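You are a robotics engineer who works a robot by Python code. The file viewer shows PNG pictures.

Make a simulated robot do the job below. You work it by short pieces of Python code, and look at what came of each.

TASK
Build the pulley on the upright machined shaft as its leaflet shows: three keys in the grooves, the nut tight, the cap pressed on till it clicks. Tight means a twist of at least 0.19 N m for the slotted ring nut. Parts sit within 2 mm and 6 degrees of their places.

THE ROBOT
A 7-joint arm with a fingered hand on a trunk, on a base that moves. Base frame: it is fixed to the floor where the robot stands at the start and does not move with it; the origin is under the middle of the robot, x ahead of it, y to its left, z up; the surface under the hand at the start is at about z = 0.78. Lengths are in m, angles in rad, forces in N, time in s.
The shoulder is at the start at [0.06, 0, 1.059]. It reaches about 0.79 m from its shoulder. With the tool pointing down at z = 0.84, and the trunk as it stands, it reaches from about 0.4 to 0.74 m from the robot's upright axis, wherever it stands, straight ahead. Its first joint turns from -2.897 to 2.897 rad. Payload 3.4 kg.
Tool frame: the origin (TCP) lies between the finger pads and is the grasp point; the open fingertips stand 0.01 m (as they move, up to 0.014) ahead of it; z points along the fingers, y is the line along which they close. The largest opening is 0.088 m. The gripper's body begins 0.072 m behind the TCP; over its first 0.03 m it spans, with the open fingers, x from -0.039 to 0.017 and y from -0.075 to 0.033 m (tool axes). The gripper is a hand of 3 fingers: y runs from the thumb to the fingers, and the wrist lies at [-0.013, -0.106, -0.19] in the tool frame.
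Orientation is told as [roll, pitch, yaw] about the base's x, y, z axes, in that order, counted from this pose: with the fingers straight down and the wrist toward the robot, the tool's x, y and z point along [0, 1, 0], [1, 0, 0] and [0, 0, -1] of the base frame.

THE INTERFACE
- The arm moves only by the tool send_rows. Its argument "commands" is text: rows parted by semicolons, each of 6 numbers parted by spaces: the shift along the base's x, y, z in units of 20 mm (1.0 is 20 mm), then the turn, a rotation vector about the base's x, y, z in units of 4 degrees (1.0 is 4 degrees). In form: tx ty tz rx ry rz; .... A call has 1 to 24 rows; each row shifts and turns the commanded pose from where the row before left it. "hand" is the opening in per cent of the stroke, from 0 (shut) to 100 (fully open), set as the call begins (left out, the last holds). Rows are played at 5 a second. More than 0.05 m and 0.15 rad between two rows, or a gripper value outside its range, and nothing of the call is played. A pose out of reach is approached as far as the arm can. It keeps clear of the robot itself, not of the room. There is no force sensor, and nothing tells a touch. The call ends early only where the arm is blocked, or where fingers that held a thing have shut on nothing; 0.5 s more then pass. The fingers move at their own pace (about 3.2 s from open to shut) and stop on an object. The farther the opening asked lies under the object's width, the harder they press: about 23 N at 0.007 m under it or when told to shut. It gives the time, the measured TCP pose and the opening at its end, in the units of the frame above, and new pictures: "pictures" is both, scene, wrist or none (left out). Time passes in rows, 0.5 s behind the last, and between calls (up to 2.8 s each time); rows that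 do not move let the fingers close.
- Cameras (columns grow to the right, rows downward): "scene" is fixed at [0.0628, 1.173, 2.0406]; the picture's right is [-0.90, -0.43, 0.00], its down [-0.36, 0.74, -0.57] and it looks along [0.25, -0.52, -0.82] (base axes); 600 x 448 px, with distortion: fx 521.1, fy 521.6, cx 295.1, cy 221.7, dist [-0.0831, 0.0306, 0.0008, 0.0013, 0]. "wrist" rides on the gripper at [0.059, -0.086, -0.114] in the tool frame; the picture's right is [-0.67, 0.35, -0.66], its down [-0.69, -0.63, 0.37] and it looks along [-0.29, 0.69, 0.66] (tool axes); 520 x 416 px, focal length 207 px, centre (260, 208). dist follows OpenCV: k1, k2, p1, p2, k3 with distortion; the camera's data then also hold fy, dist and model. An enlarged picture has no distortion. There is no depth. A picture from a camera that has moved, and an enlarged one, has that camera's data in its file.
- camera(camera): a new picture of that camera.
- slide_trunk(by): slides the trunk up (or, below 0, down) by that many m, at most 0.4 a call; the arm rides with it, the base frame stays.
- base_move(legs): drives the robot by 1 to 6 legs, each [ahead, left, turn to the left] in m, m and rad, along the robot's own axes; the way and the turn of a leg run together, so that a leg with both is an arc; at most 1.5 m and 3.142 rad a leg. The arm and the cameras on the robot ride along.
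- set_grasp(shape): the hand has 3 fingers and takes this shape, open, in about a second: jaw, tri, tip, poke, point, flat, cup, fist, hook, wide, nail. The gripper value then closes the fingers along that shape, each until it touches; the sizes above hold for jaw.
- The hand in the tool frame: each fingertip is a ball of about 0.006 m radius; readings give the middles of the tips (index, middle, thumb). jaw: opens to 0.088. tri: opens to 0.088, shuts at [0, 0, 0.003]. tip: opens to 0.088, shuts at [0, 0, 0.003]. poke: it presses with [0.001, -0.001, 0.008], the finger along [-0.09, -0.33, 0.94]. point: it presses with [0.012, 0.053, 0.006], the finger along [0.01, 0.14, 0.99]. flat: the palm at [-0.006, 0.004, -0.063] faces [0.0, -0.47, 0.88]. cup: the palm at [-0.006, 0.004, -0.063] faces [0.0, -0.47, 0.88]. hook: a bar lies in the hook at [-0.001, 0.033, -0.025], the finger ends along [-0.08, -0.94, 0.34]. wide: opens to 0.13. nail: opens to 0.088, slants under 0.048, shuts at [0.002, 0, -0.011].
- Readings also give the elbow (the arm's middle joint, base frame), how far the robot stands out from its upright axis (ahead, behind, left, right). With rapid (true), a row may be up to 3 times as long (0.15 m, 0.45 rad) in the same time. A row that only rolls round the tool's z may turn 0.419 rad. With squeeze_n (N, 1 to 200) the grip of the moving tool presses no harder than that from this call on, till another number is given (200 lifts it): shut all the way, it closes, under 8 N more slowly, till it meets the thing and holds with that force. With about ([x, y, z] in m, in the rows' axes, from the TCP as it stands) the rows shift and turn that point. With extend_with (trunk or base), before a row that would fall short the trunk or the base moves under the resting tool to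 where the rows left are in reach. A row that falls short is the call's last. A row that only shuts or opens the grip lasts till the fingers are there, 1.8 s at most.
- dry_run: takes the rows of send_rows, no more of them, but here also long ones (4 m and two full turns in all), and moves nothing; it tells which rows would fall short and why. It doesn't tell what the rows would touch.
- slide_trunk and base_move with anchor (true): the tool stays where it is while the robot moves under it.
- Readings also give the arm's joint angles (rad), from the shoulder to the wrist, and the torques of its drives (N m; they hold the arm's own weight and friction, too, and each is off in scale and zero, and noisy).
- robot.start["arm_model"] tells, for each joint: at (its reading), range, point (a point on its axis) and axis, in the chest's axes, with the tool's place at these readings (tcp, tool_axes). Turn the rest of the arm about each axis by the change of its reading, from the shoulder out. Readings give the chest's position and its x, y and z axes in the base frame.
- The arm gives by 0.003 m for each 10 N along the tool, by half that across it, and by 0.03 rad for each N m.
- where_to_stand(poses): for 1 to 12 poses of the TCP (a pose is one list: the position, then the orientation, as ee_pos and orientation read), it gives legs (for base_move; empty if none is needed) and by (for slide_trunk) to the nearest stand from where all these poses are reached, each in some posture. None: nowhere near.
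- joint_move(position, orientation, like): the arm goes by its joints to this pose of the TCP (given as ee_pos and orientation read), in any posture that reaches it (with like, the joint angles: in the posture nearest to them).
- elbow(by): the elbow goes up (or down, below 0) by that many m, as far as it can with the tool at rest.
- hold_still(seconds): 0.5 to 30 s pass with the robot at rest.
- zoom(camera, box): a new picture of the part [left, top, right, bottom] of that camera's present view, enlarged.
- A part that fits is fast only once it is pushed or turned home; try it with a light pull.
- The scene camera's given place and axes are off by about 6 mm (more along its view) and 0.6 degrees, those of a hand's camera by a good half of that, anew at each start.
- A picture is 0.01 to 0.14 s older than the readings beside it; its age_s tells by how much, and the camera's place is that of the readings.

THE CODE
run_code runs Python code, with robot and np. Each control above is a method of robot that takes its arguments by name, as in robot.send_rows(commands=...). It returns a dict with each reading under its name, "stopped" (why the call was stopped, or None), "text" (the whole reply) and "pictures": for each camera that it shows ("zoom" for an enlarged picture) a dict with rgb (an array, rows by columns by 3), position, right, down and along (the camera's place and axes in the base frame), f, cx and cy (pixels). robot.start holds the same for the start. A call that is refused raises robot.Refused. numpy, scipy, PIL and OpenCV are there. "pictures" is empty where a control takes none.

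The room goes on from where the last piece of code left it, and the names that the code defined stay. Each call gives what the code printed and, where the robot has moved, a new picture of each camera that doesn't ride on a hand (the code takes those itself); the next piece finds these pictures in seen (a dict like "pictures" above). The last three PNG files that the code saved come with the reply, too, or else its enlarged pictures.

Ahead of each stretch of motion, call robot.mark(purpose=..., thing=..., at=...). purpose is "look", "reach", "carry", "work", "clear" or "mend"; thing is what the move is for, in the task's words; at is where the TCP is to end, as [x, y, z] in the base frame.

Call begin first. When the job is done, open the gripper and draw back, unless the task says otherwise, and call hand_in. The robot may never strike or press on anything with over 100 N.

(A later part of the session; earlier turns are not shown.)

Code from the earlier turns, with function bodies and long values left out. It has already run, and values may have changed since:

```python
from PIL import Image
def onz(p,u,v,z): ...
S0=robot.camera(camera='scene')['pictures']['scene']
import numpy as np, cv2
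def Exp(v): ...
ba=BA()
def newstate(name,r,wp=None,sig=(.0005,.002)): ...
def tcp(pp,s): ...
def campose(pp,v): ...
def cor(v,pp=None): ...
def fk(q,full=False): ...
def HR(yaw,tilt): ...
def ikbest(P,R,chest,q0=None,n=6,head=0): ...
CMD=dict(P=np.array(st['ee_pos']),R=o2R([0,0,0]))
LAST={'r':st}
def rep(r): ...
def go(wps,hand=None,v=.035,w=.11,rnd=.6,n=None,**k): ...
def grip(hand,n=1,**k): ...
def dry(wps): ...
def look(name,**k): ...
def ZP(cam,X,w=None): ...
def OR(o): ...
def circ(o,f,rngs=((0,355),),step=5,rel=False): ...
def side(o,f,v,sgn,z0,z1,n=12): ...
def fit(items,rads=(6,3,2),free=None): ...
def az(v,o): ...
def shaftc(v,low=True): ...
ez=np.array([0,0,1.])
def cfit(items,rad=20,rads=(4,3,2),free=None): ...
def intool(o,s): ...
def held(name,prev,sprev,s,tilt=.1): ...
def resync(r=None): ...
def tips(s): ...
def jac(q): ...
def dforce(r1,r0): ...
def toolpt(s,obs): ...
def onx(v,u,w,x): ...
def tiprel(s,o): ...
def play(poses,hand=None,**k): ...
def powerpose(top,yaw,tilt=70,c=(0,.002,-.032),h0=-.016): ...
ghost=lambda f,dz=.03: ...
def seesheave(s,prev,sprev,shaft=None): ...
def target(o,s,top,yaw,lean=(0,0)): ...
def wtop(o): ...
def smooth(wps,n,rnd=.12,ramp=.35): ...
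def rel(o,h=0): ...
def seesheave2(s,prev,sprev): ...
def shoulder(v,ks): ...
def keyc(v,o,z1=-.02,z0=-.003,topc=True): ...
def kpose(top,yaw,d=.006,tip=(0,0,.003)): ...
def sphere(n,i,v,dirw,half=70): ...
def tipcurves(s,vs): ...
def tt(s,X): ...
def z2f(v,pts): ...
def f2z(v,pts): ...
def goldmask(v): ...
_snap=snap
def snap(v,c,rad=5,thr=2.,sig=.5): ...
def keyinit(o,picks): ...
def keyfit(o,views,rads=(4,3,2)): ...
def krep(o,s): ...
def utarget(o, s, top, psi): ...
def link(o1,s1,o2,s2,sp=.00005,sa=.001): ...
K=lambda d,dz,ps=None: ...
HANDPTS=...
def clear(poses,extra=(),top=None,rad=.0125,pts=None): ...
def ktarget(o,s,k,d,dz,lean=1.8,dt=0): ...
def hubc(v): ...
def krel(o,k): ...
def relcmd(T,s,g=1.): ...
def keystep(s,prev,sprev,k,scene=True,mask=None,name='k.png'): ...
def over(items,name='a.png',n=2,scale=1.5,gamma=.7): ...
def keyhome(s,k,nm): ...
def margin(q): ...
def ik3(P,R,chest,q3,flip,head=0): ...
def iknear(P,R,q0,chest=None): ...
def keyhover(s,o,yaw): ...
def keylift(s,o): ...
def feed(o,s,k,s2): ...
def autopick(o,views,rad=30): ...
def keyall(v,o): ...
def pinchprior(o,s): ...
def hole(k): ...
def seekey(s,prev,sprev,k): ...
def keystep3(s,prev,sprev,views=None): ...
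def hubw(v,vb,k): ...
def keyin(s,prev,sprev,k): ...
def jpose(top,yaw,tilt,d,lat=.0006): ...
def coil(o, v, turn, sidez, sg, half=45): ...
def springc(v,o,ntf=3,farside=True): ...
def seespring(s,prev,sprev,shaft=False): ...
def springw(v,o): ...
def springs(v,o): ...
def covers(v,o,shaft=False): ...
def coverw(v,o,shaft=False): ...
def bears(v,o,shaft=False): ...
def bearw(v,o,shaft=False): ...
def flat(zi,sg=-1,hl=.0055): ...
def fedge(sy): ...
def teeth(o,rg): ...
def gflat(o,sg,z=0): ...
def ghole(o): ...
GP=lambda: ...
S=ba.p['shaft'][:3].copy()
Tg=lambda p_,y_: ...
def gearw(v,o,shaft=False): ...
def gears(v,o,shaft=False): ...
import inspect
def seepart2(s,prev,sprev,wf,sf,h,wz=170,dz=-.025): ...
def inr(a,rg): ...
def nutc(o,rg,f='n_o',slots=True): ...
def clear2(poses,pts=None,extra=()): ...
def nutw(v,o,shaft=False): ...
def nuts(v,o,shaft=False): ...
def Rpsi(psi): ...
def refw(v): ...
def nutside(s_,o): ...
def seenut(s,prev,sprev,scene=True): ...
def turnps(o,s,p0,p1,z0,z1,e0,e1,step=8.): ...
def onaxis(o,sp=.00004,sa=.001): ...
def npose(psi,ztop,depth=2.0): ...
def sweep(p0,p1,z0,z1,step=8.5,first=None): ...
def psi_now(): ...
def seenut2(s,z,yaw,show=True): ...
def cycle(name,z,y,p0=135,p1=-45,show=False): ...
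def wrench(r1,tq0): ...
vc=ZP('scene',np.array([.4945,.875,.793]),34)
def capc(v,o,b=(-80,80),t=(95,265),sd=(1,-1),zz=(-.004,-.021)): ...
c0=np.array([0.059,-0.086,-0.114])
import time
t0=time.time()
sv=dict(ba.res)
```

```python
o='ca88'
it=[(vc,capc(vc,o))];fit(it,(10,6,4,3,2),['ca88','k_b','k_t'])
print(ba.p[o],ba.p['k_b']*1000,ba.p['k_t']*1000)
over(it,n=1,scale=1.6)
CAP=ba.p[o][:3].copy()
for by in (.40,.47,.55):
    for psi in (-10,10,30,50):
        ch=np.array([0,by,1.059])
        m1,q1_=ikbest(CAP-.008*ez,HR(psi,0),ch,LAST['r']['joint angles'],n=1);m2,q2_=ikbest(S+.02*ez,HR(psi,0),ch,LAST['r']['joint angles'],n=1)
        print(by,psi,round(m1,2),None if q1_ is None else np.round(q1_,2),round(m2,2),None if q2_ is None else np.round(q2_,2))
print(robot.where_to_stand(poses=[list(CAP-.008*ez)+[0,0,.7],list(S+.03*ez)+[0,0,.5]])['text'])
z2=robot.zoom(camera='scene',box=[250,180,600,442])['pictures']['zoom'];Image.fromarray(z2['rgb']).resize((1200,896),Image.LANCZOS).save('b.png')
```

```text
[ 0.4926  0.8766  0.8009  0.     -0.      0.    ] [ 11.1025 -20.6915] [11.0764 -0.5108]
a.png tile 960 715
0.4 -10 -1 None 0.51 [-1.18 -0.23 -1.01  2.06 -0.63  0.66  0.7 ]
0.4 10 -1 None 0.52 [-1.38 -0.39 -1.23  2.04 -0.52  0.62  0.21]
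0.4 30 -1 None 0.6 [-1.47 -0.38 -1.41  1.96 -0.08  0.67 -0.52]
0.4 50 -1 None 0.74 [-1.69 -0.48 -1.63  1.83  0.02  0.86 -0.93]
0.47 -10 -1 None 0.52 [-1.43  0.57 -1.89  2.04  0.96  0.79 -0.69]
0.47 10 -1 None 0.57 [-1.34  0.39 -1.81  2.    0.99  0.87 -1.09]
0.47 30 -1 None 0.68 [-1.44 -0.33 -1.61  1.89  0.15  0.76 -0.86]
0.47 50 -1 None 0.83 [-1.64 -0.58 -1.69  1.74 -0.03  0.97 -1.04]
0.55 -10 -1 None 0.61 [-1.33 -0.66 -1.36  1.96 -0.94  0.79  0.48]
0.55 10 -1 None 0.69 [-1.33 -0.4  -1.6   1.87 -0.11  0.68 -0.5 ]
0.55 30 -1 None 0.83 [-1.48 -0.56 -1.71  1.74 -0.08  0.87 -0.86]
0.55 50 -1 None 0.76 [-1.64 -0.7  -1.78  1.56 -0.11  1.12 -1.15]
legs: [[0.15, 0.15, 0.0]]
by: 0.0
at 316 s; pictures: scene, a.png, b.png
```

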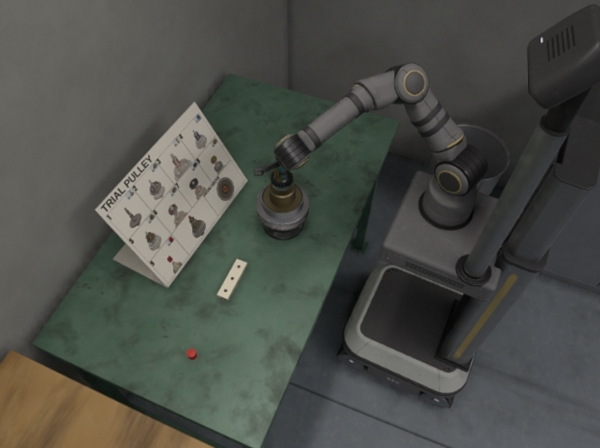

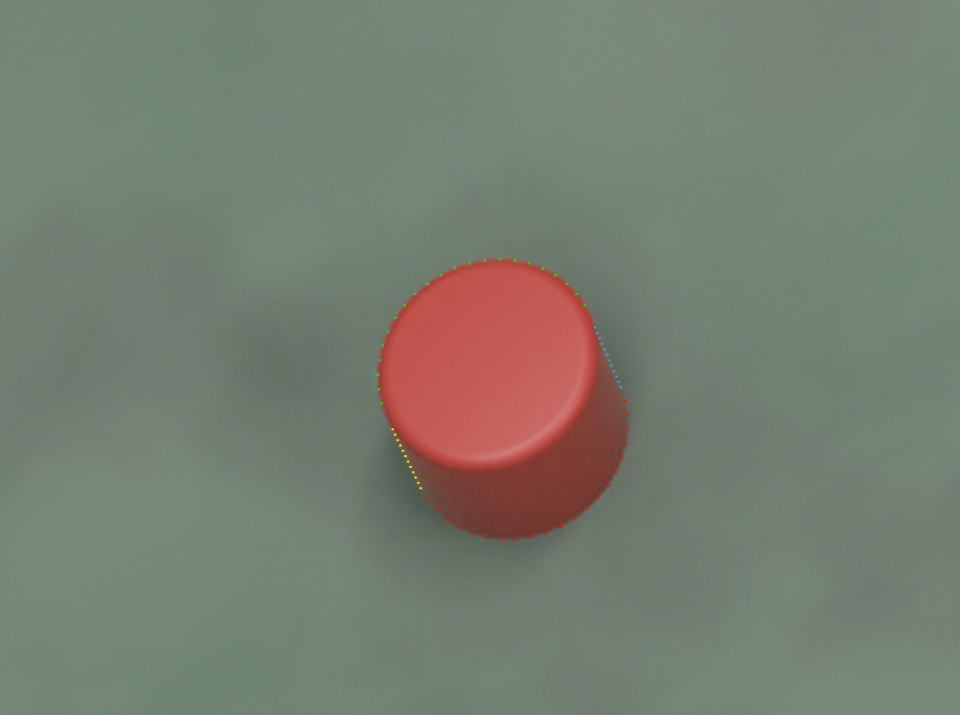

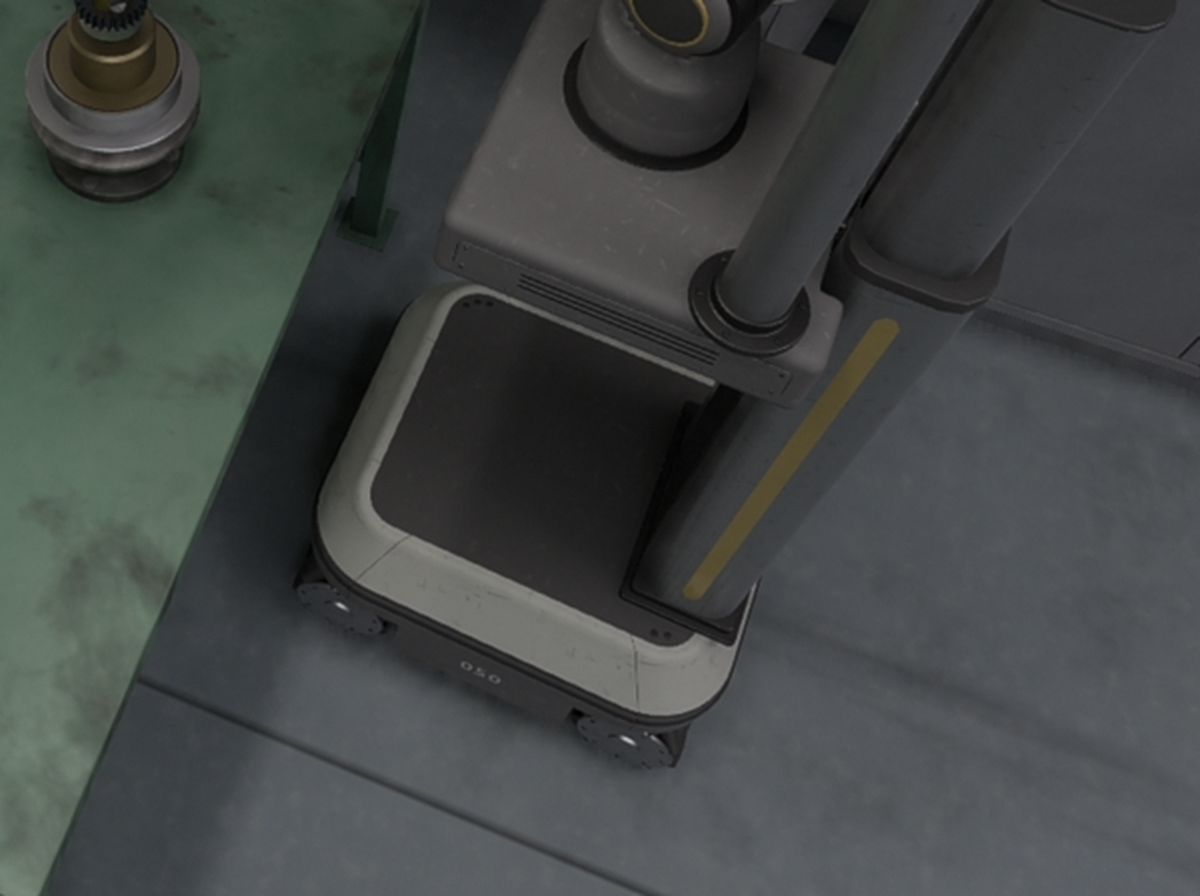

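```python
for by in (.5,.6,.65):
    for psi in (0,25,50):
        ch=np.array([0,by,1.059])
        m1,q1_=ikbest(CAP-.008*ez,HR(psi,0),ch,None,n=4)
        qn=iknear(CAP-.008*ez,HR(psi,0),[-2.3,-.9,-1.9,1.7,-.3,.5,0],ch)
        print(by,psi,round(m1,2),None if q1_ is None else np.round(q1_,2),np.round(qn,2),np.round(fk(qn,True)[2][3]+ch,2))
print(robot.where_to_stand(poses=[list(CAP-.008*ez-[0,.35,0])+[0,0,.4],list(S+.03*ez-[0,.35,0])+[0,0,.4]])['text'])
Pn=np.array(LAST['r']['ee_pos'])
sh=np.array([0,-.35,0])
r=dry([(CMD['P']+.05*ez,HR(-25,0)),(CAP+sh+.1*ez,HR(20,0)),(CAP+sh-.008*ez,HR(25,0)),(CAP+sh+.1*ez,HR(25,0)),(S+sh+[0,.15,.05],HR(25,0)),(S+sh+.03*ez,HR(25,0)),(S+sh-.005*ez,HR(25,0))])
print([onz(cor(S0),*uv,.7802) for uv in[(398,125),(345,243),(300,355),(266,440)]])
```

```text
0.5 0 1.05 [-0.85  1.01 -0.01  1.31 -0.96  0.58  1.6 ] [-3.58 -1.12 -2.51  1.31 -1.55  0.88  1.75] [0.28 0.62 1.15]
0.5 25 1.12 [-0.68  0.94  0.1   1.44 -1.12  0.27  1.3 ] [-4.03 -0.95 -3.33  1.44 -0.46  0.17  0.83] [0.21 0.68 1.18]
0.5 50 1.08 [-0.44  0.98  0.31  1.42 -0.36  0.15  0.  ] [-3.52 -1.   -2.74  1.42 -0.67  0.17  0.25] [0.28 0.6  1.17]
0.6 0 0.85 [-0.38  0.84  0.36  1.72 -1.58  0.59  1.95] [-4.3  -0.92 -3.73  1.71 -0.16  0.16  1.02] [0.17 0.8  1.2 ]
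0.6 25 0.78 [-0.71  0.78 -0.17  1.78  0.08 -0.05  0.12] [-3.85 -0.78 -3.3   1.78  0.09 -0.05  0.11] [0.22 0.73 1.22]
0.6 50 0.84 [-0.11  0.86  0.44  1.72 -0.01  0.04 -0.55] [-3.22 -0.87 -2.66  1.72 -0.51  0.05 -0.07] [0.28 0.63 1.2 ]
0.65 0 0.7 [-1.09  0.84 -0.59  1.86 -0.3   0.04  1.07] [-4.25 -0.85 -3.75  1.86  0.14  0.04  0.65] [0.17 0.83 1.21]
0.65 25 0.66 [-0.58  0.72 -0.13  1.9  -0.31 -0.13  0.39] [-3.6  -0.71 -3.13  1.9   0.17 -0.12 -0.15] [0.24 0.74 1.23]
0.65 50 0.74 [-0.04  0.79  0.37  1.82  1.34  0.11 -1.95] [-3.   -0.86 -2.56  1.82 -0.56  0.04 -0.17] [0.28 0.64 1.21]
legs: []
by: 0.0
every row is in reach
fingertips at the last pose, as now bent (base frame): [[0.491, 0.078, 1.026], [0.496, 0.066, 1.026], [0.453, 0.052, 1.027]]
[array([ 0.3048, -0.1133,  0.7802]), array([0.2808, 0.4008, 0.7802]), array([0.251 , 0.7552, 0.7802]), array([0.2318, 0.9732, 0.7802])]
at 316 s; pictures: scene
```

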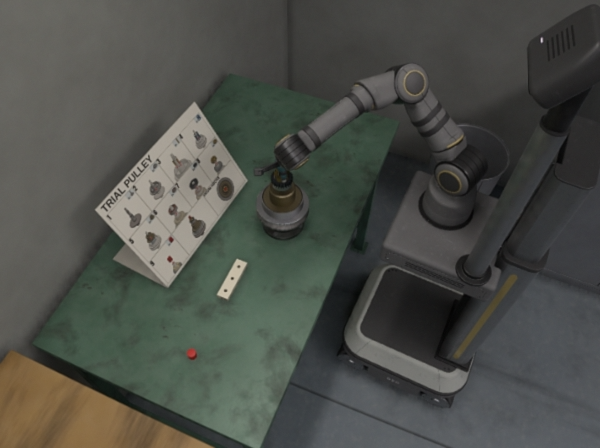

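```python
print([onz(cor(S0),379,246,z_) for z_ in (.8,.85)], onz(cor(S0),37,343,.7802))
resync(LAST['r'])
sv=dict(CMD)
for dy in (.28,.32):
  for psi in (20,40):
    sh=np.array([0,-dy,0])
    up=smooth([(CMD['P']+.06*ez,HR(-15,0))],6)
    CMD.update(P=up[-1][0],R=up[-1][1])
    to=smooth([(CAP+sh+.07*ez,HR(psi,0)),(CAP+sh-.008*ez,HR(psi,0))],10)
    CMD.update(P=to[-1][0],R=to[-1][1])
    bk=smooth([(CAP+sh+.08*ez,HR(psi,0)),(S+sh+[0,.08,.06],HR(35,0)),(S+sh+.02*ez,HR(35,0))],8)
    CMD.update(sv);print(dy,psi);r=dry(up+to+bk)
```

```text
[array([0.1879, 0.3799, 0.8   ]), array([0.1827, 0.4122, 0.85  ])] [0.8693 1.0327 0.7802]
0.28 20
would fall short: row 12, 13, 14, 15, 16, 17, 18 (row 12: joint 1 at its end (1 is at the shoulder); short by 0.024 m and 0.052 rad; another posture of the arm reaches the last pose; with extend_with the robot looks for a place from which the rows are in reach)
fingertips at the last pose, as now bent (base frame): [[0.488, 0.151, 1.047], [0.494, 0.139, 1.047], [0.454, 0.12, 1.048]]
0.28 40
would fall short: row 14, 15, 16, 17 (row 14: joint 1, 2 at its end (1 is at the shoulder); short by 0.043 m and 0.035 rad; another posture of the arm reaches the last pose; with extend_with the robot looks for a place from which the rows are in reach)
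fingertips at the last pose, as now bent (base frame): [[0.488, 0.151, 1.047], [0.494, 0.139, 1.047], [0.454, 0.12, 1.048]]
0.32 20
would fall short: row 15, 16 (row 15: joint 1, 2 at its end (1 is at the shoulder); short by 0.027 m and 0.0 rad; another posture of the arm reaches the last pose; with extend_with the robot looks for a place from which the rows are in reach)
fingertips at the last pose, as now bent (base frame): [[0.488, 0.111, 1.047], [0.494, 0.1, 1.047], [0.455, 0.08, 1.048]]
0.32 40
every row is in reach
fingertips at the last pose, as now bent (base frame): [[0.488, 0.111, 1.047], [0.494, 0.099, 1.047], [0.454, 0.08, 1.048]]
at 316 s; pictures: scene
```

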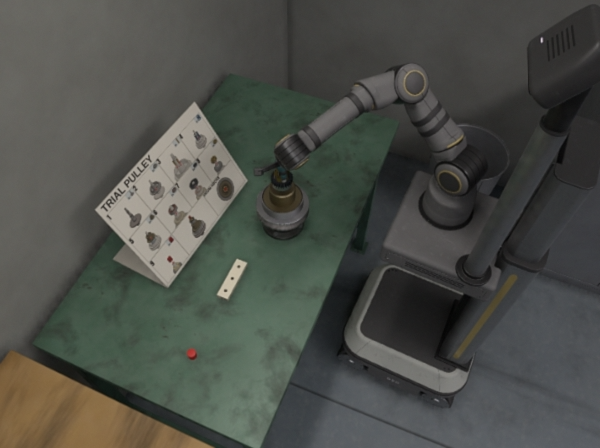

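```python
def emu(ps,left,th):
    b0=np.array([-.001,.246,0]);b1=b0+[-left*(1-np.cos(th))/th,left*np.sin(th)/th,0];Rz=Exp([0,0,-th])
    return [(b0+Rz@(p_-b1),Rz@R_) for p_,R_ in ps],(lambda p_,R_:(b1+Rz.T@(p_-b0),Rz.T@R_))
for left,th in ((.30,.10),(.33,.15)):
    psi=45
    up=smooth([(CMD['P']+.055*ez,HR(-20,0))],6)
    _,f_=emu([],left,th);a_,b_=f_(*up[-1]);CMD.update(P=a_,R=b_);print(a_)
    to=smooth([(CAP+.07*ez,HR(psi,0)),(CAP-.008*ez,HR(psi,0))],10)
    CMD.update(P=to[-1][0],R=to[-1][1])
    bk=smooth([(CAP+.08*ez,HR(psi,0)),(S+[0,.08,.06],HR(40,0)),(S+.02*ez,HR(40,0))],8)
    CMD.update(sv);print(left,th);r=dry(up+emu(to+bk,left,th)[0])
```

```text
[0.4395 0.7594 1.0605]
0.3 0.1
every row is in reach
fingertips at the last pose, as now bent (base frame): [[0.488, 0.083, 1.047], [0.494, 0.072, 1.047], [0.454, 0.052, 1.048]]
[0.4186 0.8112 1.0605]
0.33 0.15
every row is in reach
fingertips at the last pose, as now bent (base frame): [[0.484, 0.029, 1.047], [0.49, 0.017, 1.047], [0.449, 0.0, 1.048]]
at 316 s; pictures: scene
```

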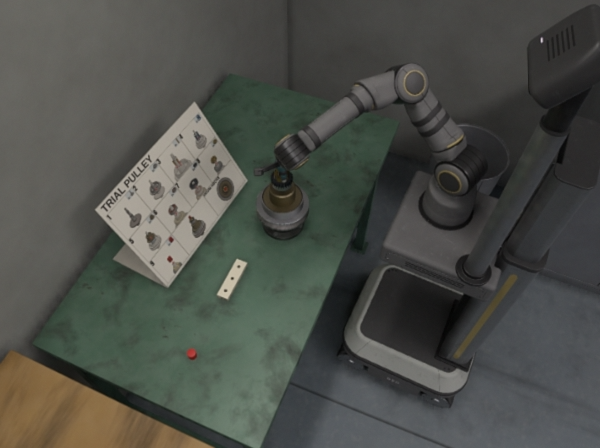

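```python
up=[(CMD['P'],CMD['R'])]+smooth([(CMD['P']+.055*ez,HR(-20,0))],7)
robot.mark(purpose='clear',thing='slotted ring nut',at=up[-1][0].tolist())
r=play(up,hand=60)
if not r['stopped'] and r['ee_pos'][2]>1.055:
    robot.mark(purpose='reach',thing='cap',at=(CAP-.005*ez).tolist())
    r=robot.base_move(legs=[[0,.32,.13]]);resync(r);rep(r);print(r['robot x, y, heading'])
look('89')
o='nu89';ba.add(o,ba.p['nu88'].copy(),[.05]*3+[.1,.1,1]);onaxis(o)
s_=ZP('scene',S-.028*ez,45);b=az(s_,o)
it=[(s_,nutc(o,((b-140,b+140),))+nutc(o,((b-55,b+55),),'n_ob',False)+[circ(o,'n_c',((b-100,b+100),),10)]+shaftc(s_,False))];fit(it,(4,3,2),[o]);rel(o,.014);print(np.degrees(ba.p[o][5]),np.degrees(ba.p['nu88'][5]))
vc=ZP('scene',CAP-.01*ez,34)
over(it+[(vc,capc(vc,'ca88',zz=(-.004,-.018)))])
```

```text
t 319.7 pos [0.4732, 0.4133, 1.0597] ori [  0.1   0.2 -20.7] err mm [-0.4 -0.1 -0.8] deg [ 0.11  0.14 -0.68] grip 0.0532 stop None
   tips [[0.0056, 0.0328, 0.0025], [-0.0093, 0.0326, 0.0043], [0.0, -0.033, 0.0015]] q [-2.466, -0.696, -1.489, 1.792, -1.347, 1.408, 1.557] tq [-0.27, 6.77, 3.8, -4.04, -0.4, -0.06, 0.02]
t 321.9 pos [0.4258, 0.8025, 1.0594] ori [  0.1   0.2 -13.1] err mm [0. 0. 0.] deg [0. 0. 0.] grip 0.0532 stop None
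   tips [[0.0056, 0.0328, 0.0025], [-0.0093, 0.0326, 0.0043], [0.0, -0.033, 0.0015]] q [-2.464, -0.696, -1.489, 1.794, -1.347, 1.408, 1.557] tq [-0.42, 6.63, 3.94, -4.44, -0.42, -0.02, 0.03]
[-0.0226, 0.5765, 0.134]
nu89 top-shaft [ -0.03  -0.01 -25.27] bottom [ -0.03  -0.01 -39.27] lean [-0.  0.] dyaw -58.63
-55.02201647046356 -55.07473182336774
a.png tile 900 670
at 322 s; pictures: scene, a.png
```

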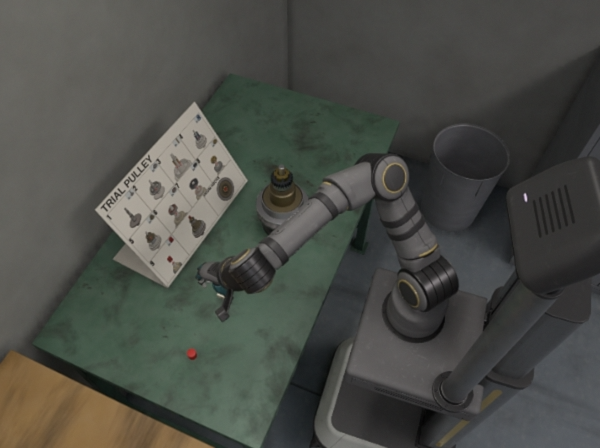

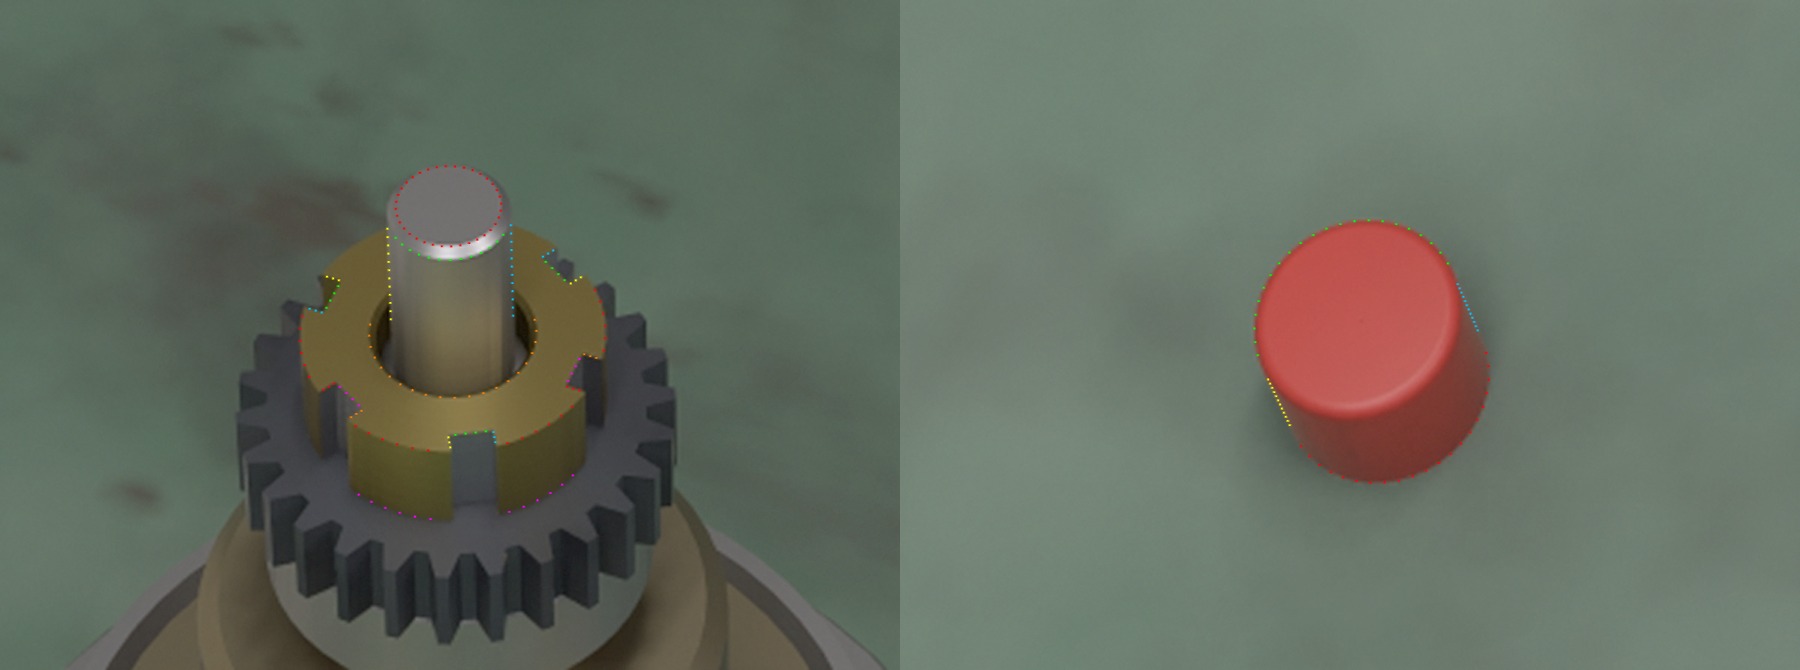

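```python
G=jpose(CAP,45,0,.0045,-.0012)
ps=smooth([(G[0]+.09*ez,HR(40,0)),(G[0]+.028*ez,G[1])],12,rnd=.08)
r=dry(ps+[G,(G[0]+.08*ez,G[1]),(S+[0,.08,.06],HR(40,0)),(S+.02*ez,HR(40,0)),(S-.01*ez,HR(40,0))])
if 'every row' in r['text']:
    r=play(ps,hand=46)
    look('90',sig=(.002,.003))
    v=ZP('wrist',CAP-.005*ez,100);vc=ZP('scene',CAP-.0*ez,50)
    over([(v,capc(v,'ca88',zz=(-.004,-.018))),(vc,capc(vc,'ca88',zz=(-.004,-.018)))])
```

```text
every row is in reach
fingertips at the last pose, as now bent (base frame): [[0.495, 0.441, 1.018], [0.504, 0.43, 1.017], [0.448, 0.395, 1.019]]
t 325.2 pos [0.493, 0.8783, 0.8256] ori [-0.1 -0.1 45. ] err mm [0.9 0.5 1.2] deg [-0.04 -0.12 -0.02] grip 0.0397 stop None
   tips [[0.0056, 0.026, 0.0029], [-0.0088, 0.0261, 0.0034], [-0.0006, -0.0262, 0.0024]] q [-2.695, -1.276, -1.96, 1.62, -1.688, 0.621, 0.672] tq [-0.37, 11.51, 6.12, -2.39, -0.03, -0.33, 0.02]
a.png tile 900 670
at 325 s; pictures: scene, a.png
```

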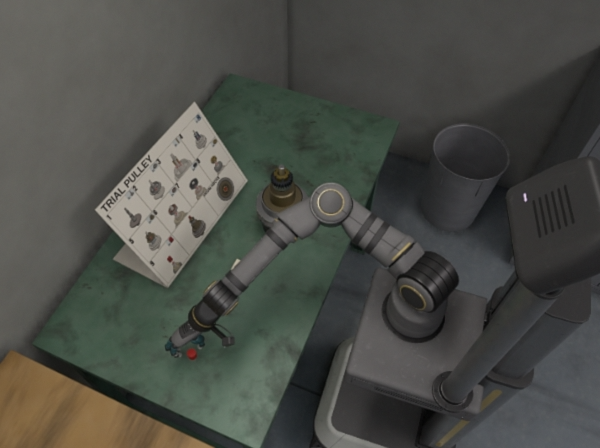

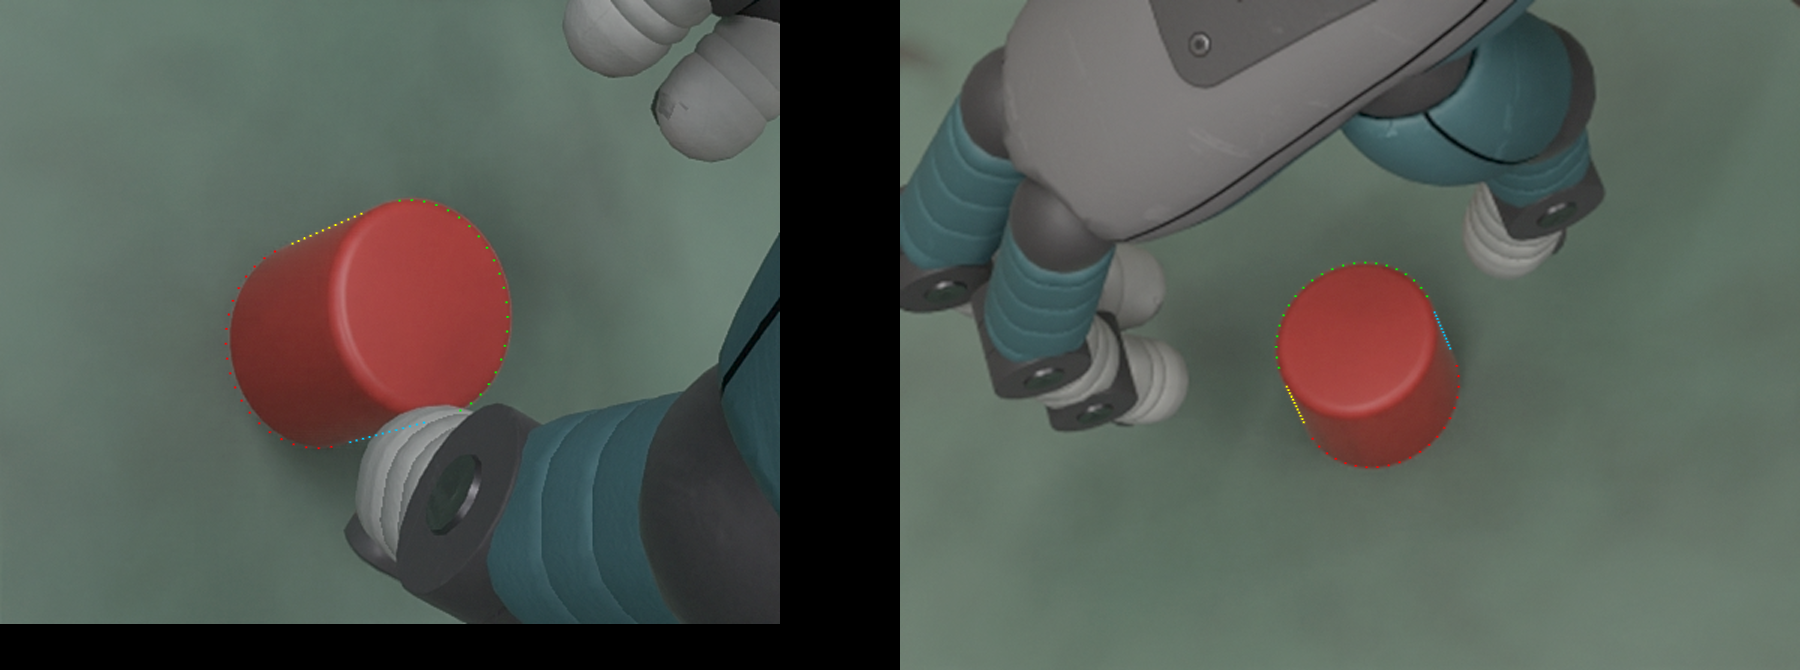

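```python
o='ca88';it=[(v,capc(v,o,t=(130,265),sd=(),zz=(-.004,-.018))+[side(o,'k_b',v,-1,-.004,-.018)])]
fit(it,(5,3,2),[o,'k_b','k_t','st_90']);print(ba.p[o],ba.p['k_b']*1000,ba.p['k_t']*1000,(tcp(ba.p,'90')[0]-CMD['P'])*1000)
over(it,'b.png',n=1,scale=1.2)
CAP=ba.p[o][:3].copy()
G=relcmd(jpose(CAP,45,0,.0045,-.0012),'90',.6)
r=go([G],hand=38,n=4)
r=grip(0,3,squeeze_n=16)
look('91');o='ca91';ba.add(o,ba.p['ca88'].copy(),[.05]*3+[.1,.1,1.])
v=ZP('wrist',CAP-.005*ez,110);vc=ZP('scene',CAP-.005*ez,45)
over([(v,capc(v,o,zz=(-.004,-.018))),(vc,capc(vc,o,zz=(-.004,-.018)))])
```

```text
[ 0.4926  0.8766  0.801   0.     -0.      0.    ] [ 11.125  -20.7717] [10.9923 -0.5106] [0.4248 0.3416 1.1712]
b.png tile 624 499
t 326.4 pos [0.4907, 0.8793, 0.7951] ori [ 0.   0.1 45. ] err mm [-1.2  1.7 -0.7] deg [-0.03  0.01  0.03] grip 0.0316 stop None
   tips [[0.0053, 0.0229, 0.0026], [-0.0079, 0.0216, 0.0044], [0.0005, -0.0233, 0.0033]] q [-2.721, -1.323, -2.012, 1.604, -1.77, 0.581, 0.73] tq [0.38, 11.53, 5.55, -1.73, -0.18, -0.45, 0.02]
t 328.0 pos [0.4905, 0.8793, 0.7953] ori [-0.1 -0.1 45. ] err mm [-1.4  1.7 -0.5] deg [-0.03 -0.15  0.03] grip 0.012 stop None
   tips [[0.0045, 0.0135, 0.0024], [-0.0097, 0.0131, 0.0037], [0.0, -0.0147, 0.0032]] q [-2.719, -1.321, -2.012, 1.604, -1.77, 0.581, 0.73] tq [0.17, 11.21, 5.55, -1.86, -0.12, -0.32, -0.02]
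a.png tile 900 670
at 328 s; pictures: scene, b.png, a.png
```

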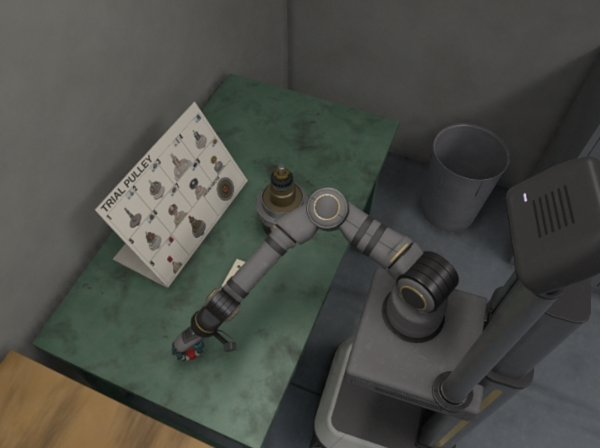

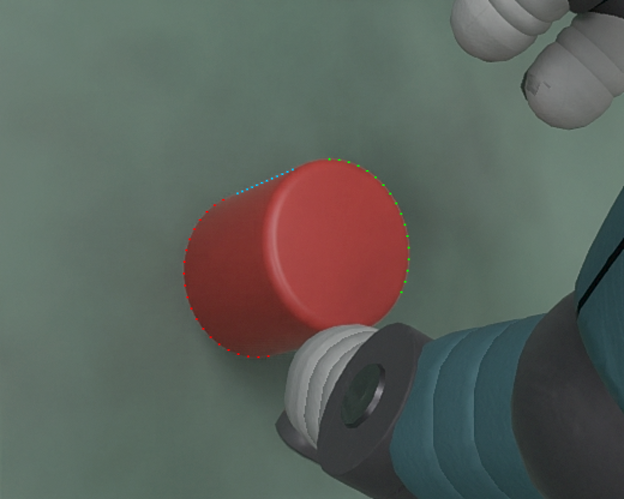

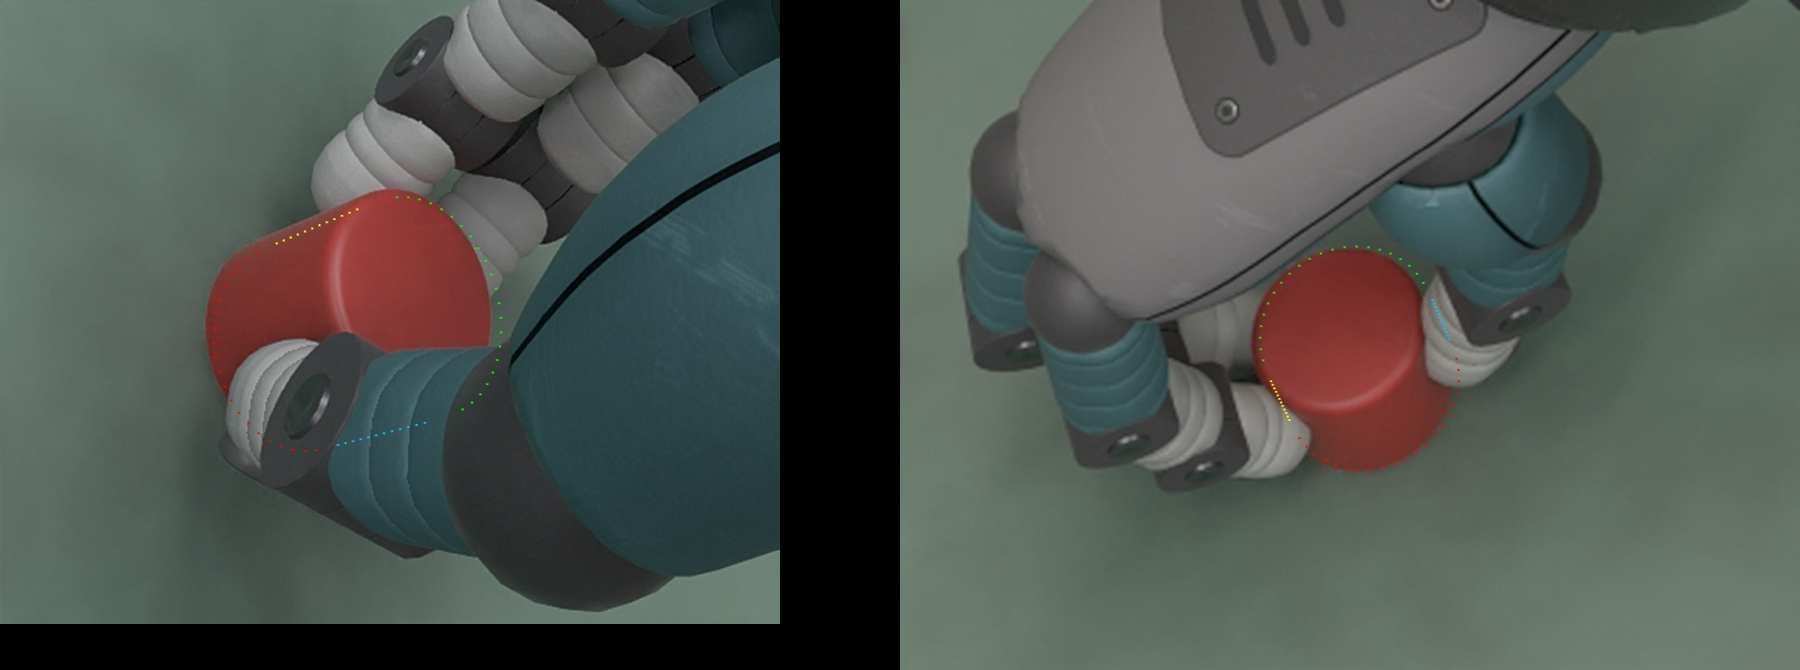

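```python
def capw(v,o): return capc(v,o,b=(-80,0),t=(160,265),sd=(-1,),zz=(-.004,-.018))
it=[(v,capw(v,o)),(vc,capc(vc,o,b=(-40,56),t=(110,250),sd=()))];cfit(it,14,(4,3,2))
print(ba.p[o][:3],np.degrees(ba.p[o][3:5]),'in tool',intool(o,'91')[0]*1000,np.degrees(intool(o,'91')[1][:2,2]))
over(it,'b.png',scale=1.2)
T=utarget('ca91','91',S+[0,0,.027],35)
wp=[(CMD['P']+[0,-.005,.08],CMD['R']),(T[0]+[0,.15,.012],HR(37,0)),(T[0]+[0,.01,.018],T[1]),T]
ps=smooth(wp,19,rnd=.05)
cl=clear2(ps,HANDPTS[4:],[[0,0,.006,.0145],[.005,.014,.003,.007],[-.01,.014,.003,.007],[0,-.015,.003,.007]]);print(cl,max(np.linalg.norm(np.diff([p[0] for p in ps],axis=0),axis=1)))
r=dry(ps)
if min(c_[0] for c_ in cl)>=1 and 'every row' in r['text'] and np.abs(np.degrees(intool(o,'91')[1][:2,2])).max()<6:
    robot.mark(purpose='carry',thing='cap',at=(S+.003*ez).tolist())
    r=play(ps)
    look('92',sig=(.001,.003));o='ca92';held(o,'ca91','91','92')
    v=ZP('wrist',S-.0*ez,130);s_=ZP('scene',S+.005*ez,45)
    rel(o,.0208)
    over([(v,capw(v,o)+shaftc(v,False)+nutc('nu89',((az(v,o)-100,az(v,o)+100),))),(s_,capc(s_,o,zz=(-.004,-.018))+shaftc(s_,False))])
```

```text
shift wrist -6 -5
shift scene -5 1
[0.4937 0.8771 0.8001] [0.1044 0.9621] in tool [-2.8211  0.6314 -4.3854] [-0.769   0.6538]
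b.png tile 720 536
[(261, 13), (264, 13), (270, 13), (274, 13), (270, 13), (255, 13), (233, 13), (213, 13), (196, 13), (177, 11), (158, 11), (146, 11), (117, 15), (85, 15), (52, 15), (27, 15), (11, 15), (4, 15), (2, 15)] 0.04354582635335125
every row is in reach
fingertips at the last pose, as now bent (base frame): [[0.479, 0.43, 1.05], [0.488, 0.417, 1.049], [0.46, 0.41, 1.05]]
t 333.0 pos [0.4706, 0.4199, 1.0538] ori [-0.7 -0.6 35. ] err mm [-0.5  3.1  1.1] deg [ 0.05  0.07 -0.05] grip 0.0144 stop None
   tips [[0.0045, 0.0135, 0.0024], [-0.0097, 0.0131, 0.0037], [0.0007, -0.0149, 0.0019]] q [-1.511, -1.208, -1.337, 1.527, -0.906, 1.22, -0.515] tq [-0.39, 9.64, 5.54, -2.32, 0.21, -0.49, -0.01]
ca92 top-shaft [-0.41  3.   27.99] bottom [-0.43  3.07  7.19] lean [ 0.07 -0.21] dyaw -13.79
a.png tile 900 670
at 333 s; pictures: scene, b.png, a.png
```

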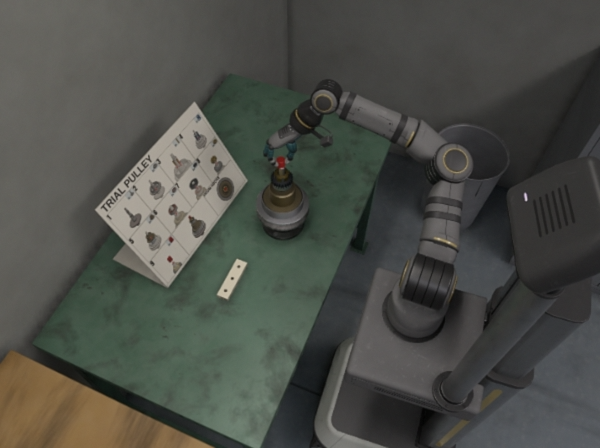

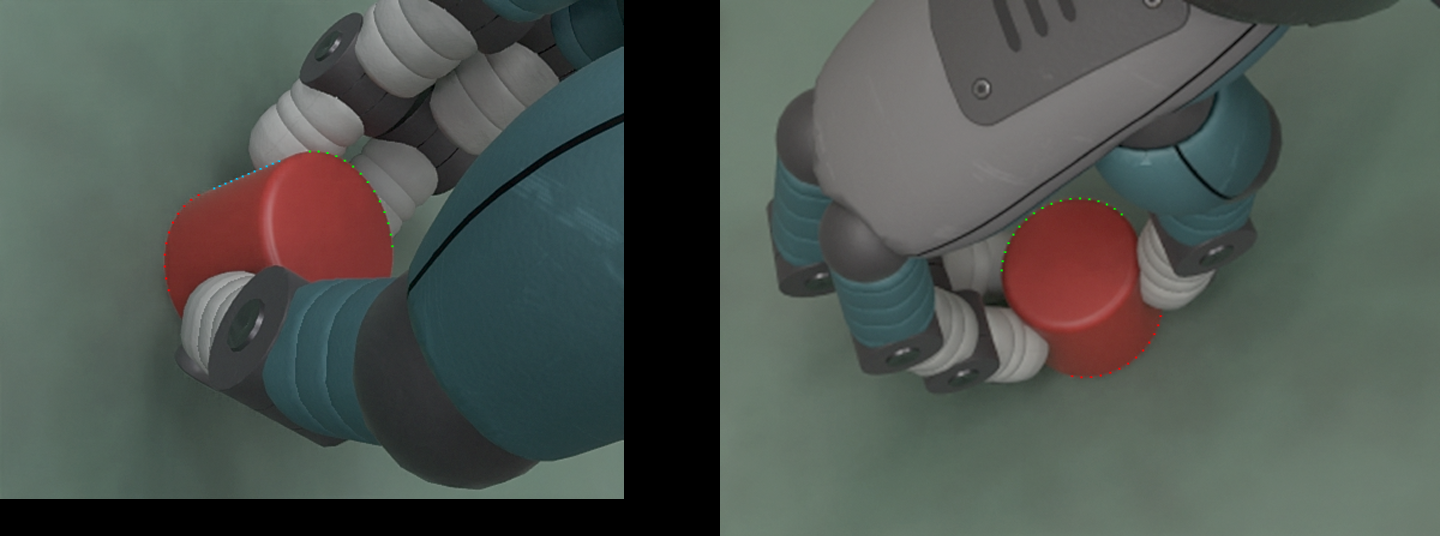

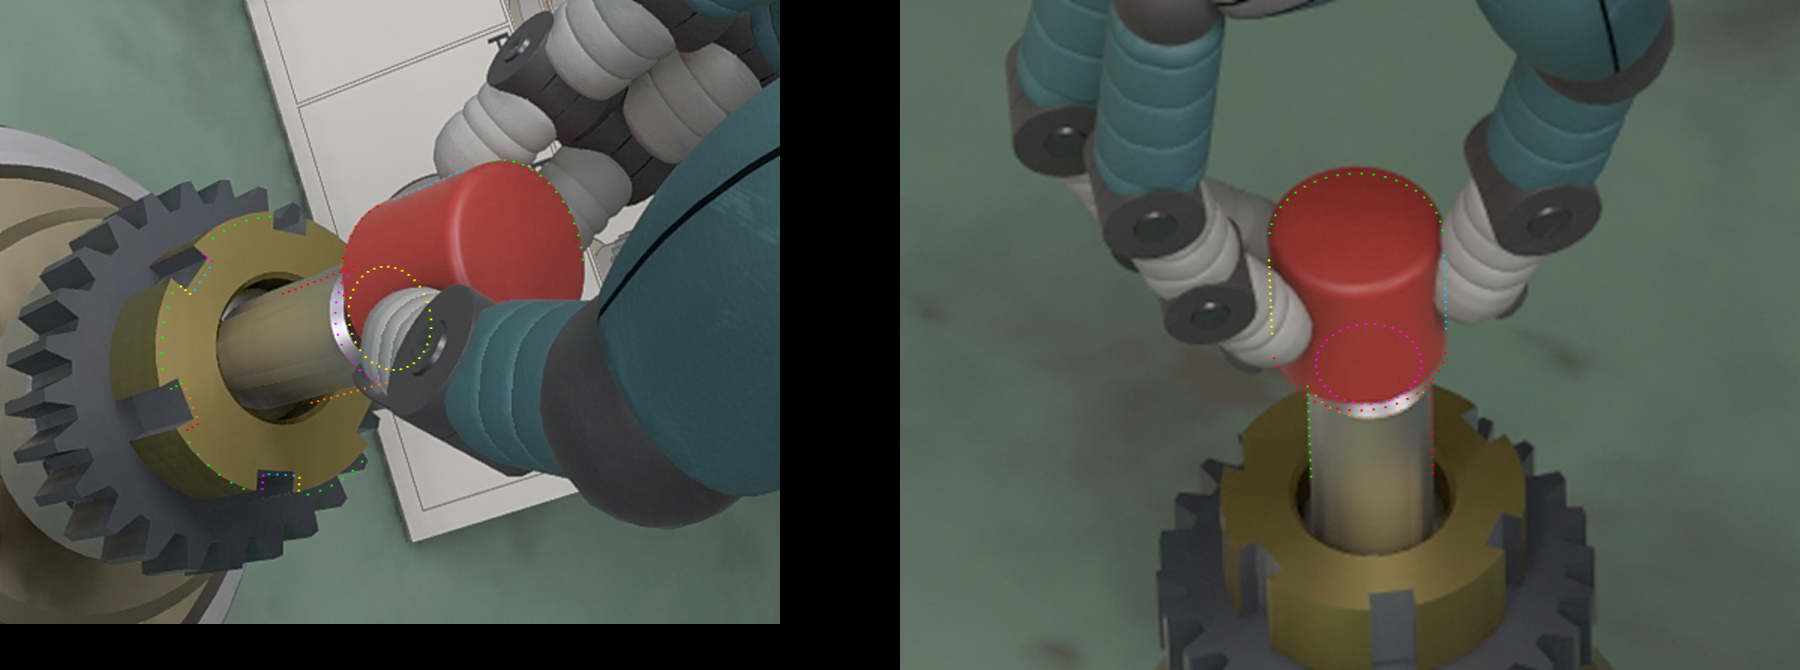

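```python
def caps(v,o): return capc(v,o,b=(-30,80),t=(100,260),sd=())
def seecap(s,prev,sprev,new=True):
    if new: look(s,sig=(.001,.003))
    o='ca'+s;v=ZP('wrist',S-.005*ez,130);s_=ZP('scene',S+.0*ez,45);a=az(v,'nu89')
    ih=[(v,nutc('nu89',((a-95,a+25),))+[teeth('ge71',((a-85,a+25),))])];cfit(ih,14,(3,2),['st_'+s]);held(o,prev,sprev,s)
    it=[(v,capw(v,o)),(s_,caps(s_,o))];cfit(it,14,(4,3,2),['st_'+s,o]);rel(o,.0208)
    print('tcp-cmd',(tcp(ba.p,s)[0]-CMD['P'])*1000,'in tool',intool(o,s)[0]*1000,np.degrees(intool(o,s)[1][:2,2]))
    over([(v,it[0][1]+ih[0][1]),it[1]]);return v,s_
v,s_=seecap('92','ca91','91',False)
ba.solve(['st_90','st_91','st_92','ca88','ca91','ca92','k_b','k_t'],it=5);rel('ca92',.0208);print(ba.p['k_b']*1000,ba.p['k_t']*1000)
print('tcp-cmd',(tcp(ba.p,'92')[0]-CMD['P'])*1000)
```

```text
shift wrist -4 -3
shift wrist 0 0
shift scene 1 0
ca92 top-shaft [ 0.31  1.94 28.12] bottom [-0.14  2.32  7.33] lean [ 1.25 -1.06] dyaw -13.8
tcp-cmd [0.3638 2.2837 0.6992] in tool [-2.9704  0.41   -4.9139] [-2.2421  1.1185]
a.png tile 900 670
ca92 top-shaft [ 0.3   1.94 28.15] bottom [-0.07  2.32  7.35] lean [ 1.03 -1.03] dyaw -13.8
[ 11.1327 -20.8498] [10.9958 -0.5087]
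tcp-cmd [0.2945 2.2761 0.8023]
at 333 s; pictures: a.png
```

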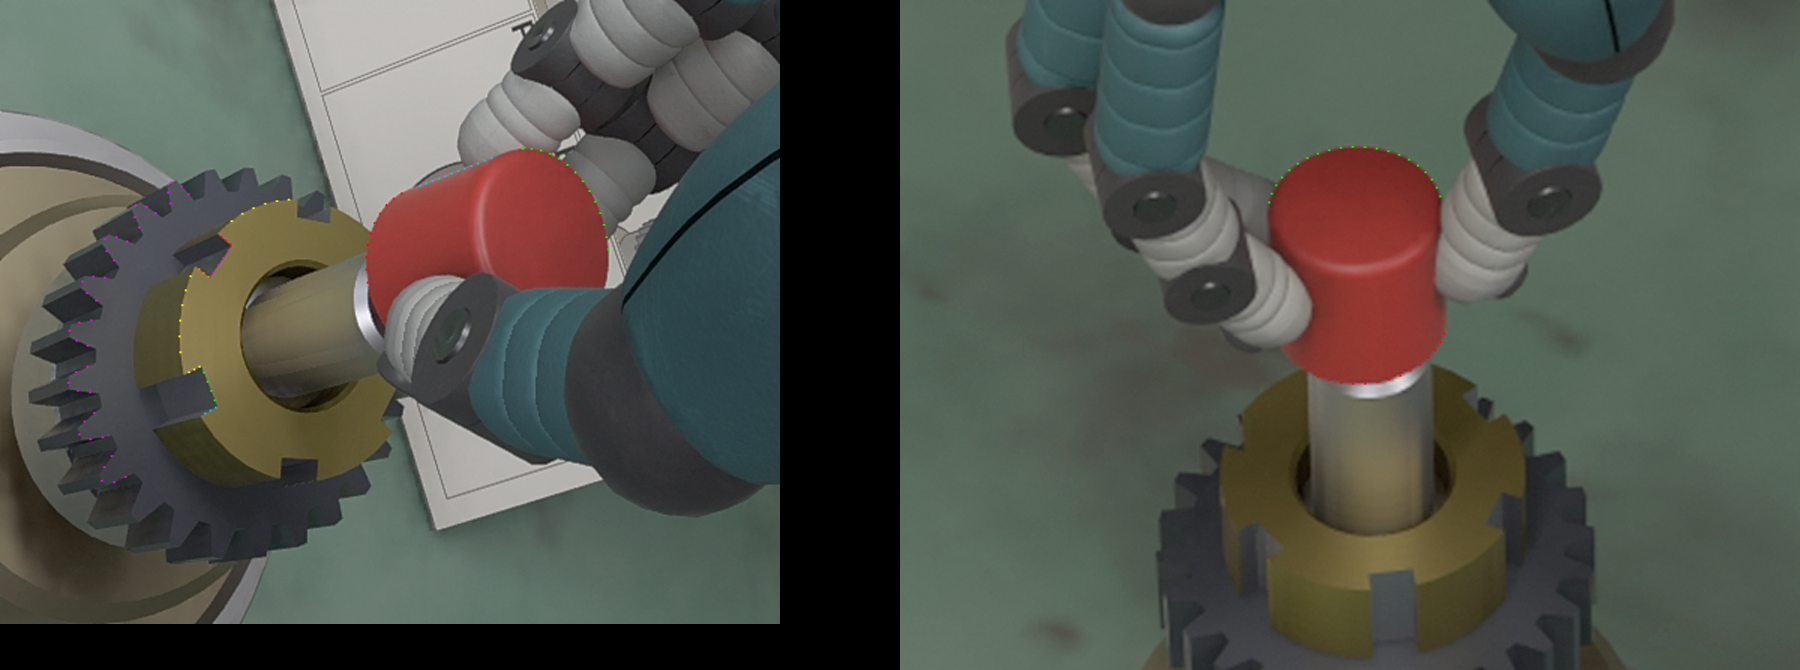

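```python
T=relcmd(utarget('ca92','92',S+[0,0,.0228],35),'92',.8)
r=go([T],n=3);r_free=r
v,s_=seecap('93','ca92','92')
```

```text
t 334.2 pos [0.4708, 0.4174, 1.0483] ori [-1.8 -1.  35. ] err mm [-0.2  2.3  1. ] deg [ 0.35  0.11 -0.21] grip 0.0144 stop None
   tips [[0.0045, 0.0135, 0.0024], [-0.0097, 0.0131, 0.0037], [0.0007, -0.0149, 0.0019]] q [-1.487, -1.197, -1.354, 1.56, -0.899, 1.178, -0.531] tq [0.04, 9.27, 5.92, -2.34, 0.23, -0.4, -0.02]
shift wrist -1 -1
shift wrist 0 0
shift scene 0 1
ca93 top-shaft [-0.18  0.19 22.88] bottom [-0.12  0.51  2.08] lean [-0.16 -0.88] dyaw -13.76
tcp-cmd [-0.013   2.1407  0.8502] in tool [-3.0238  0.4617 -4.8246] [-2.5141  0.4952]
a.png tile 900 670
at 334 s; pictures: scene, a.png
```

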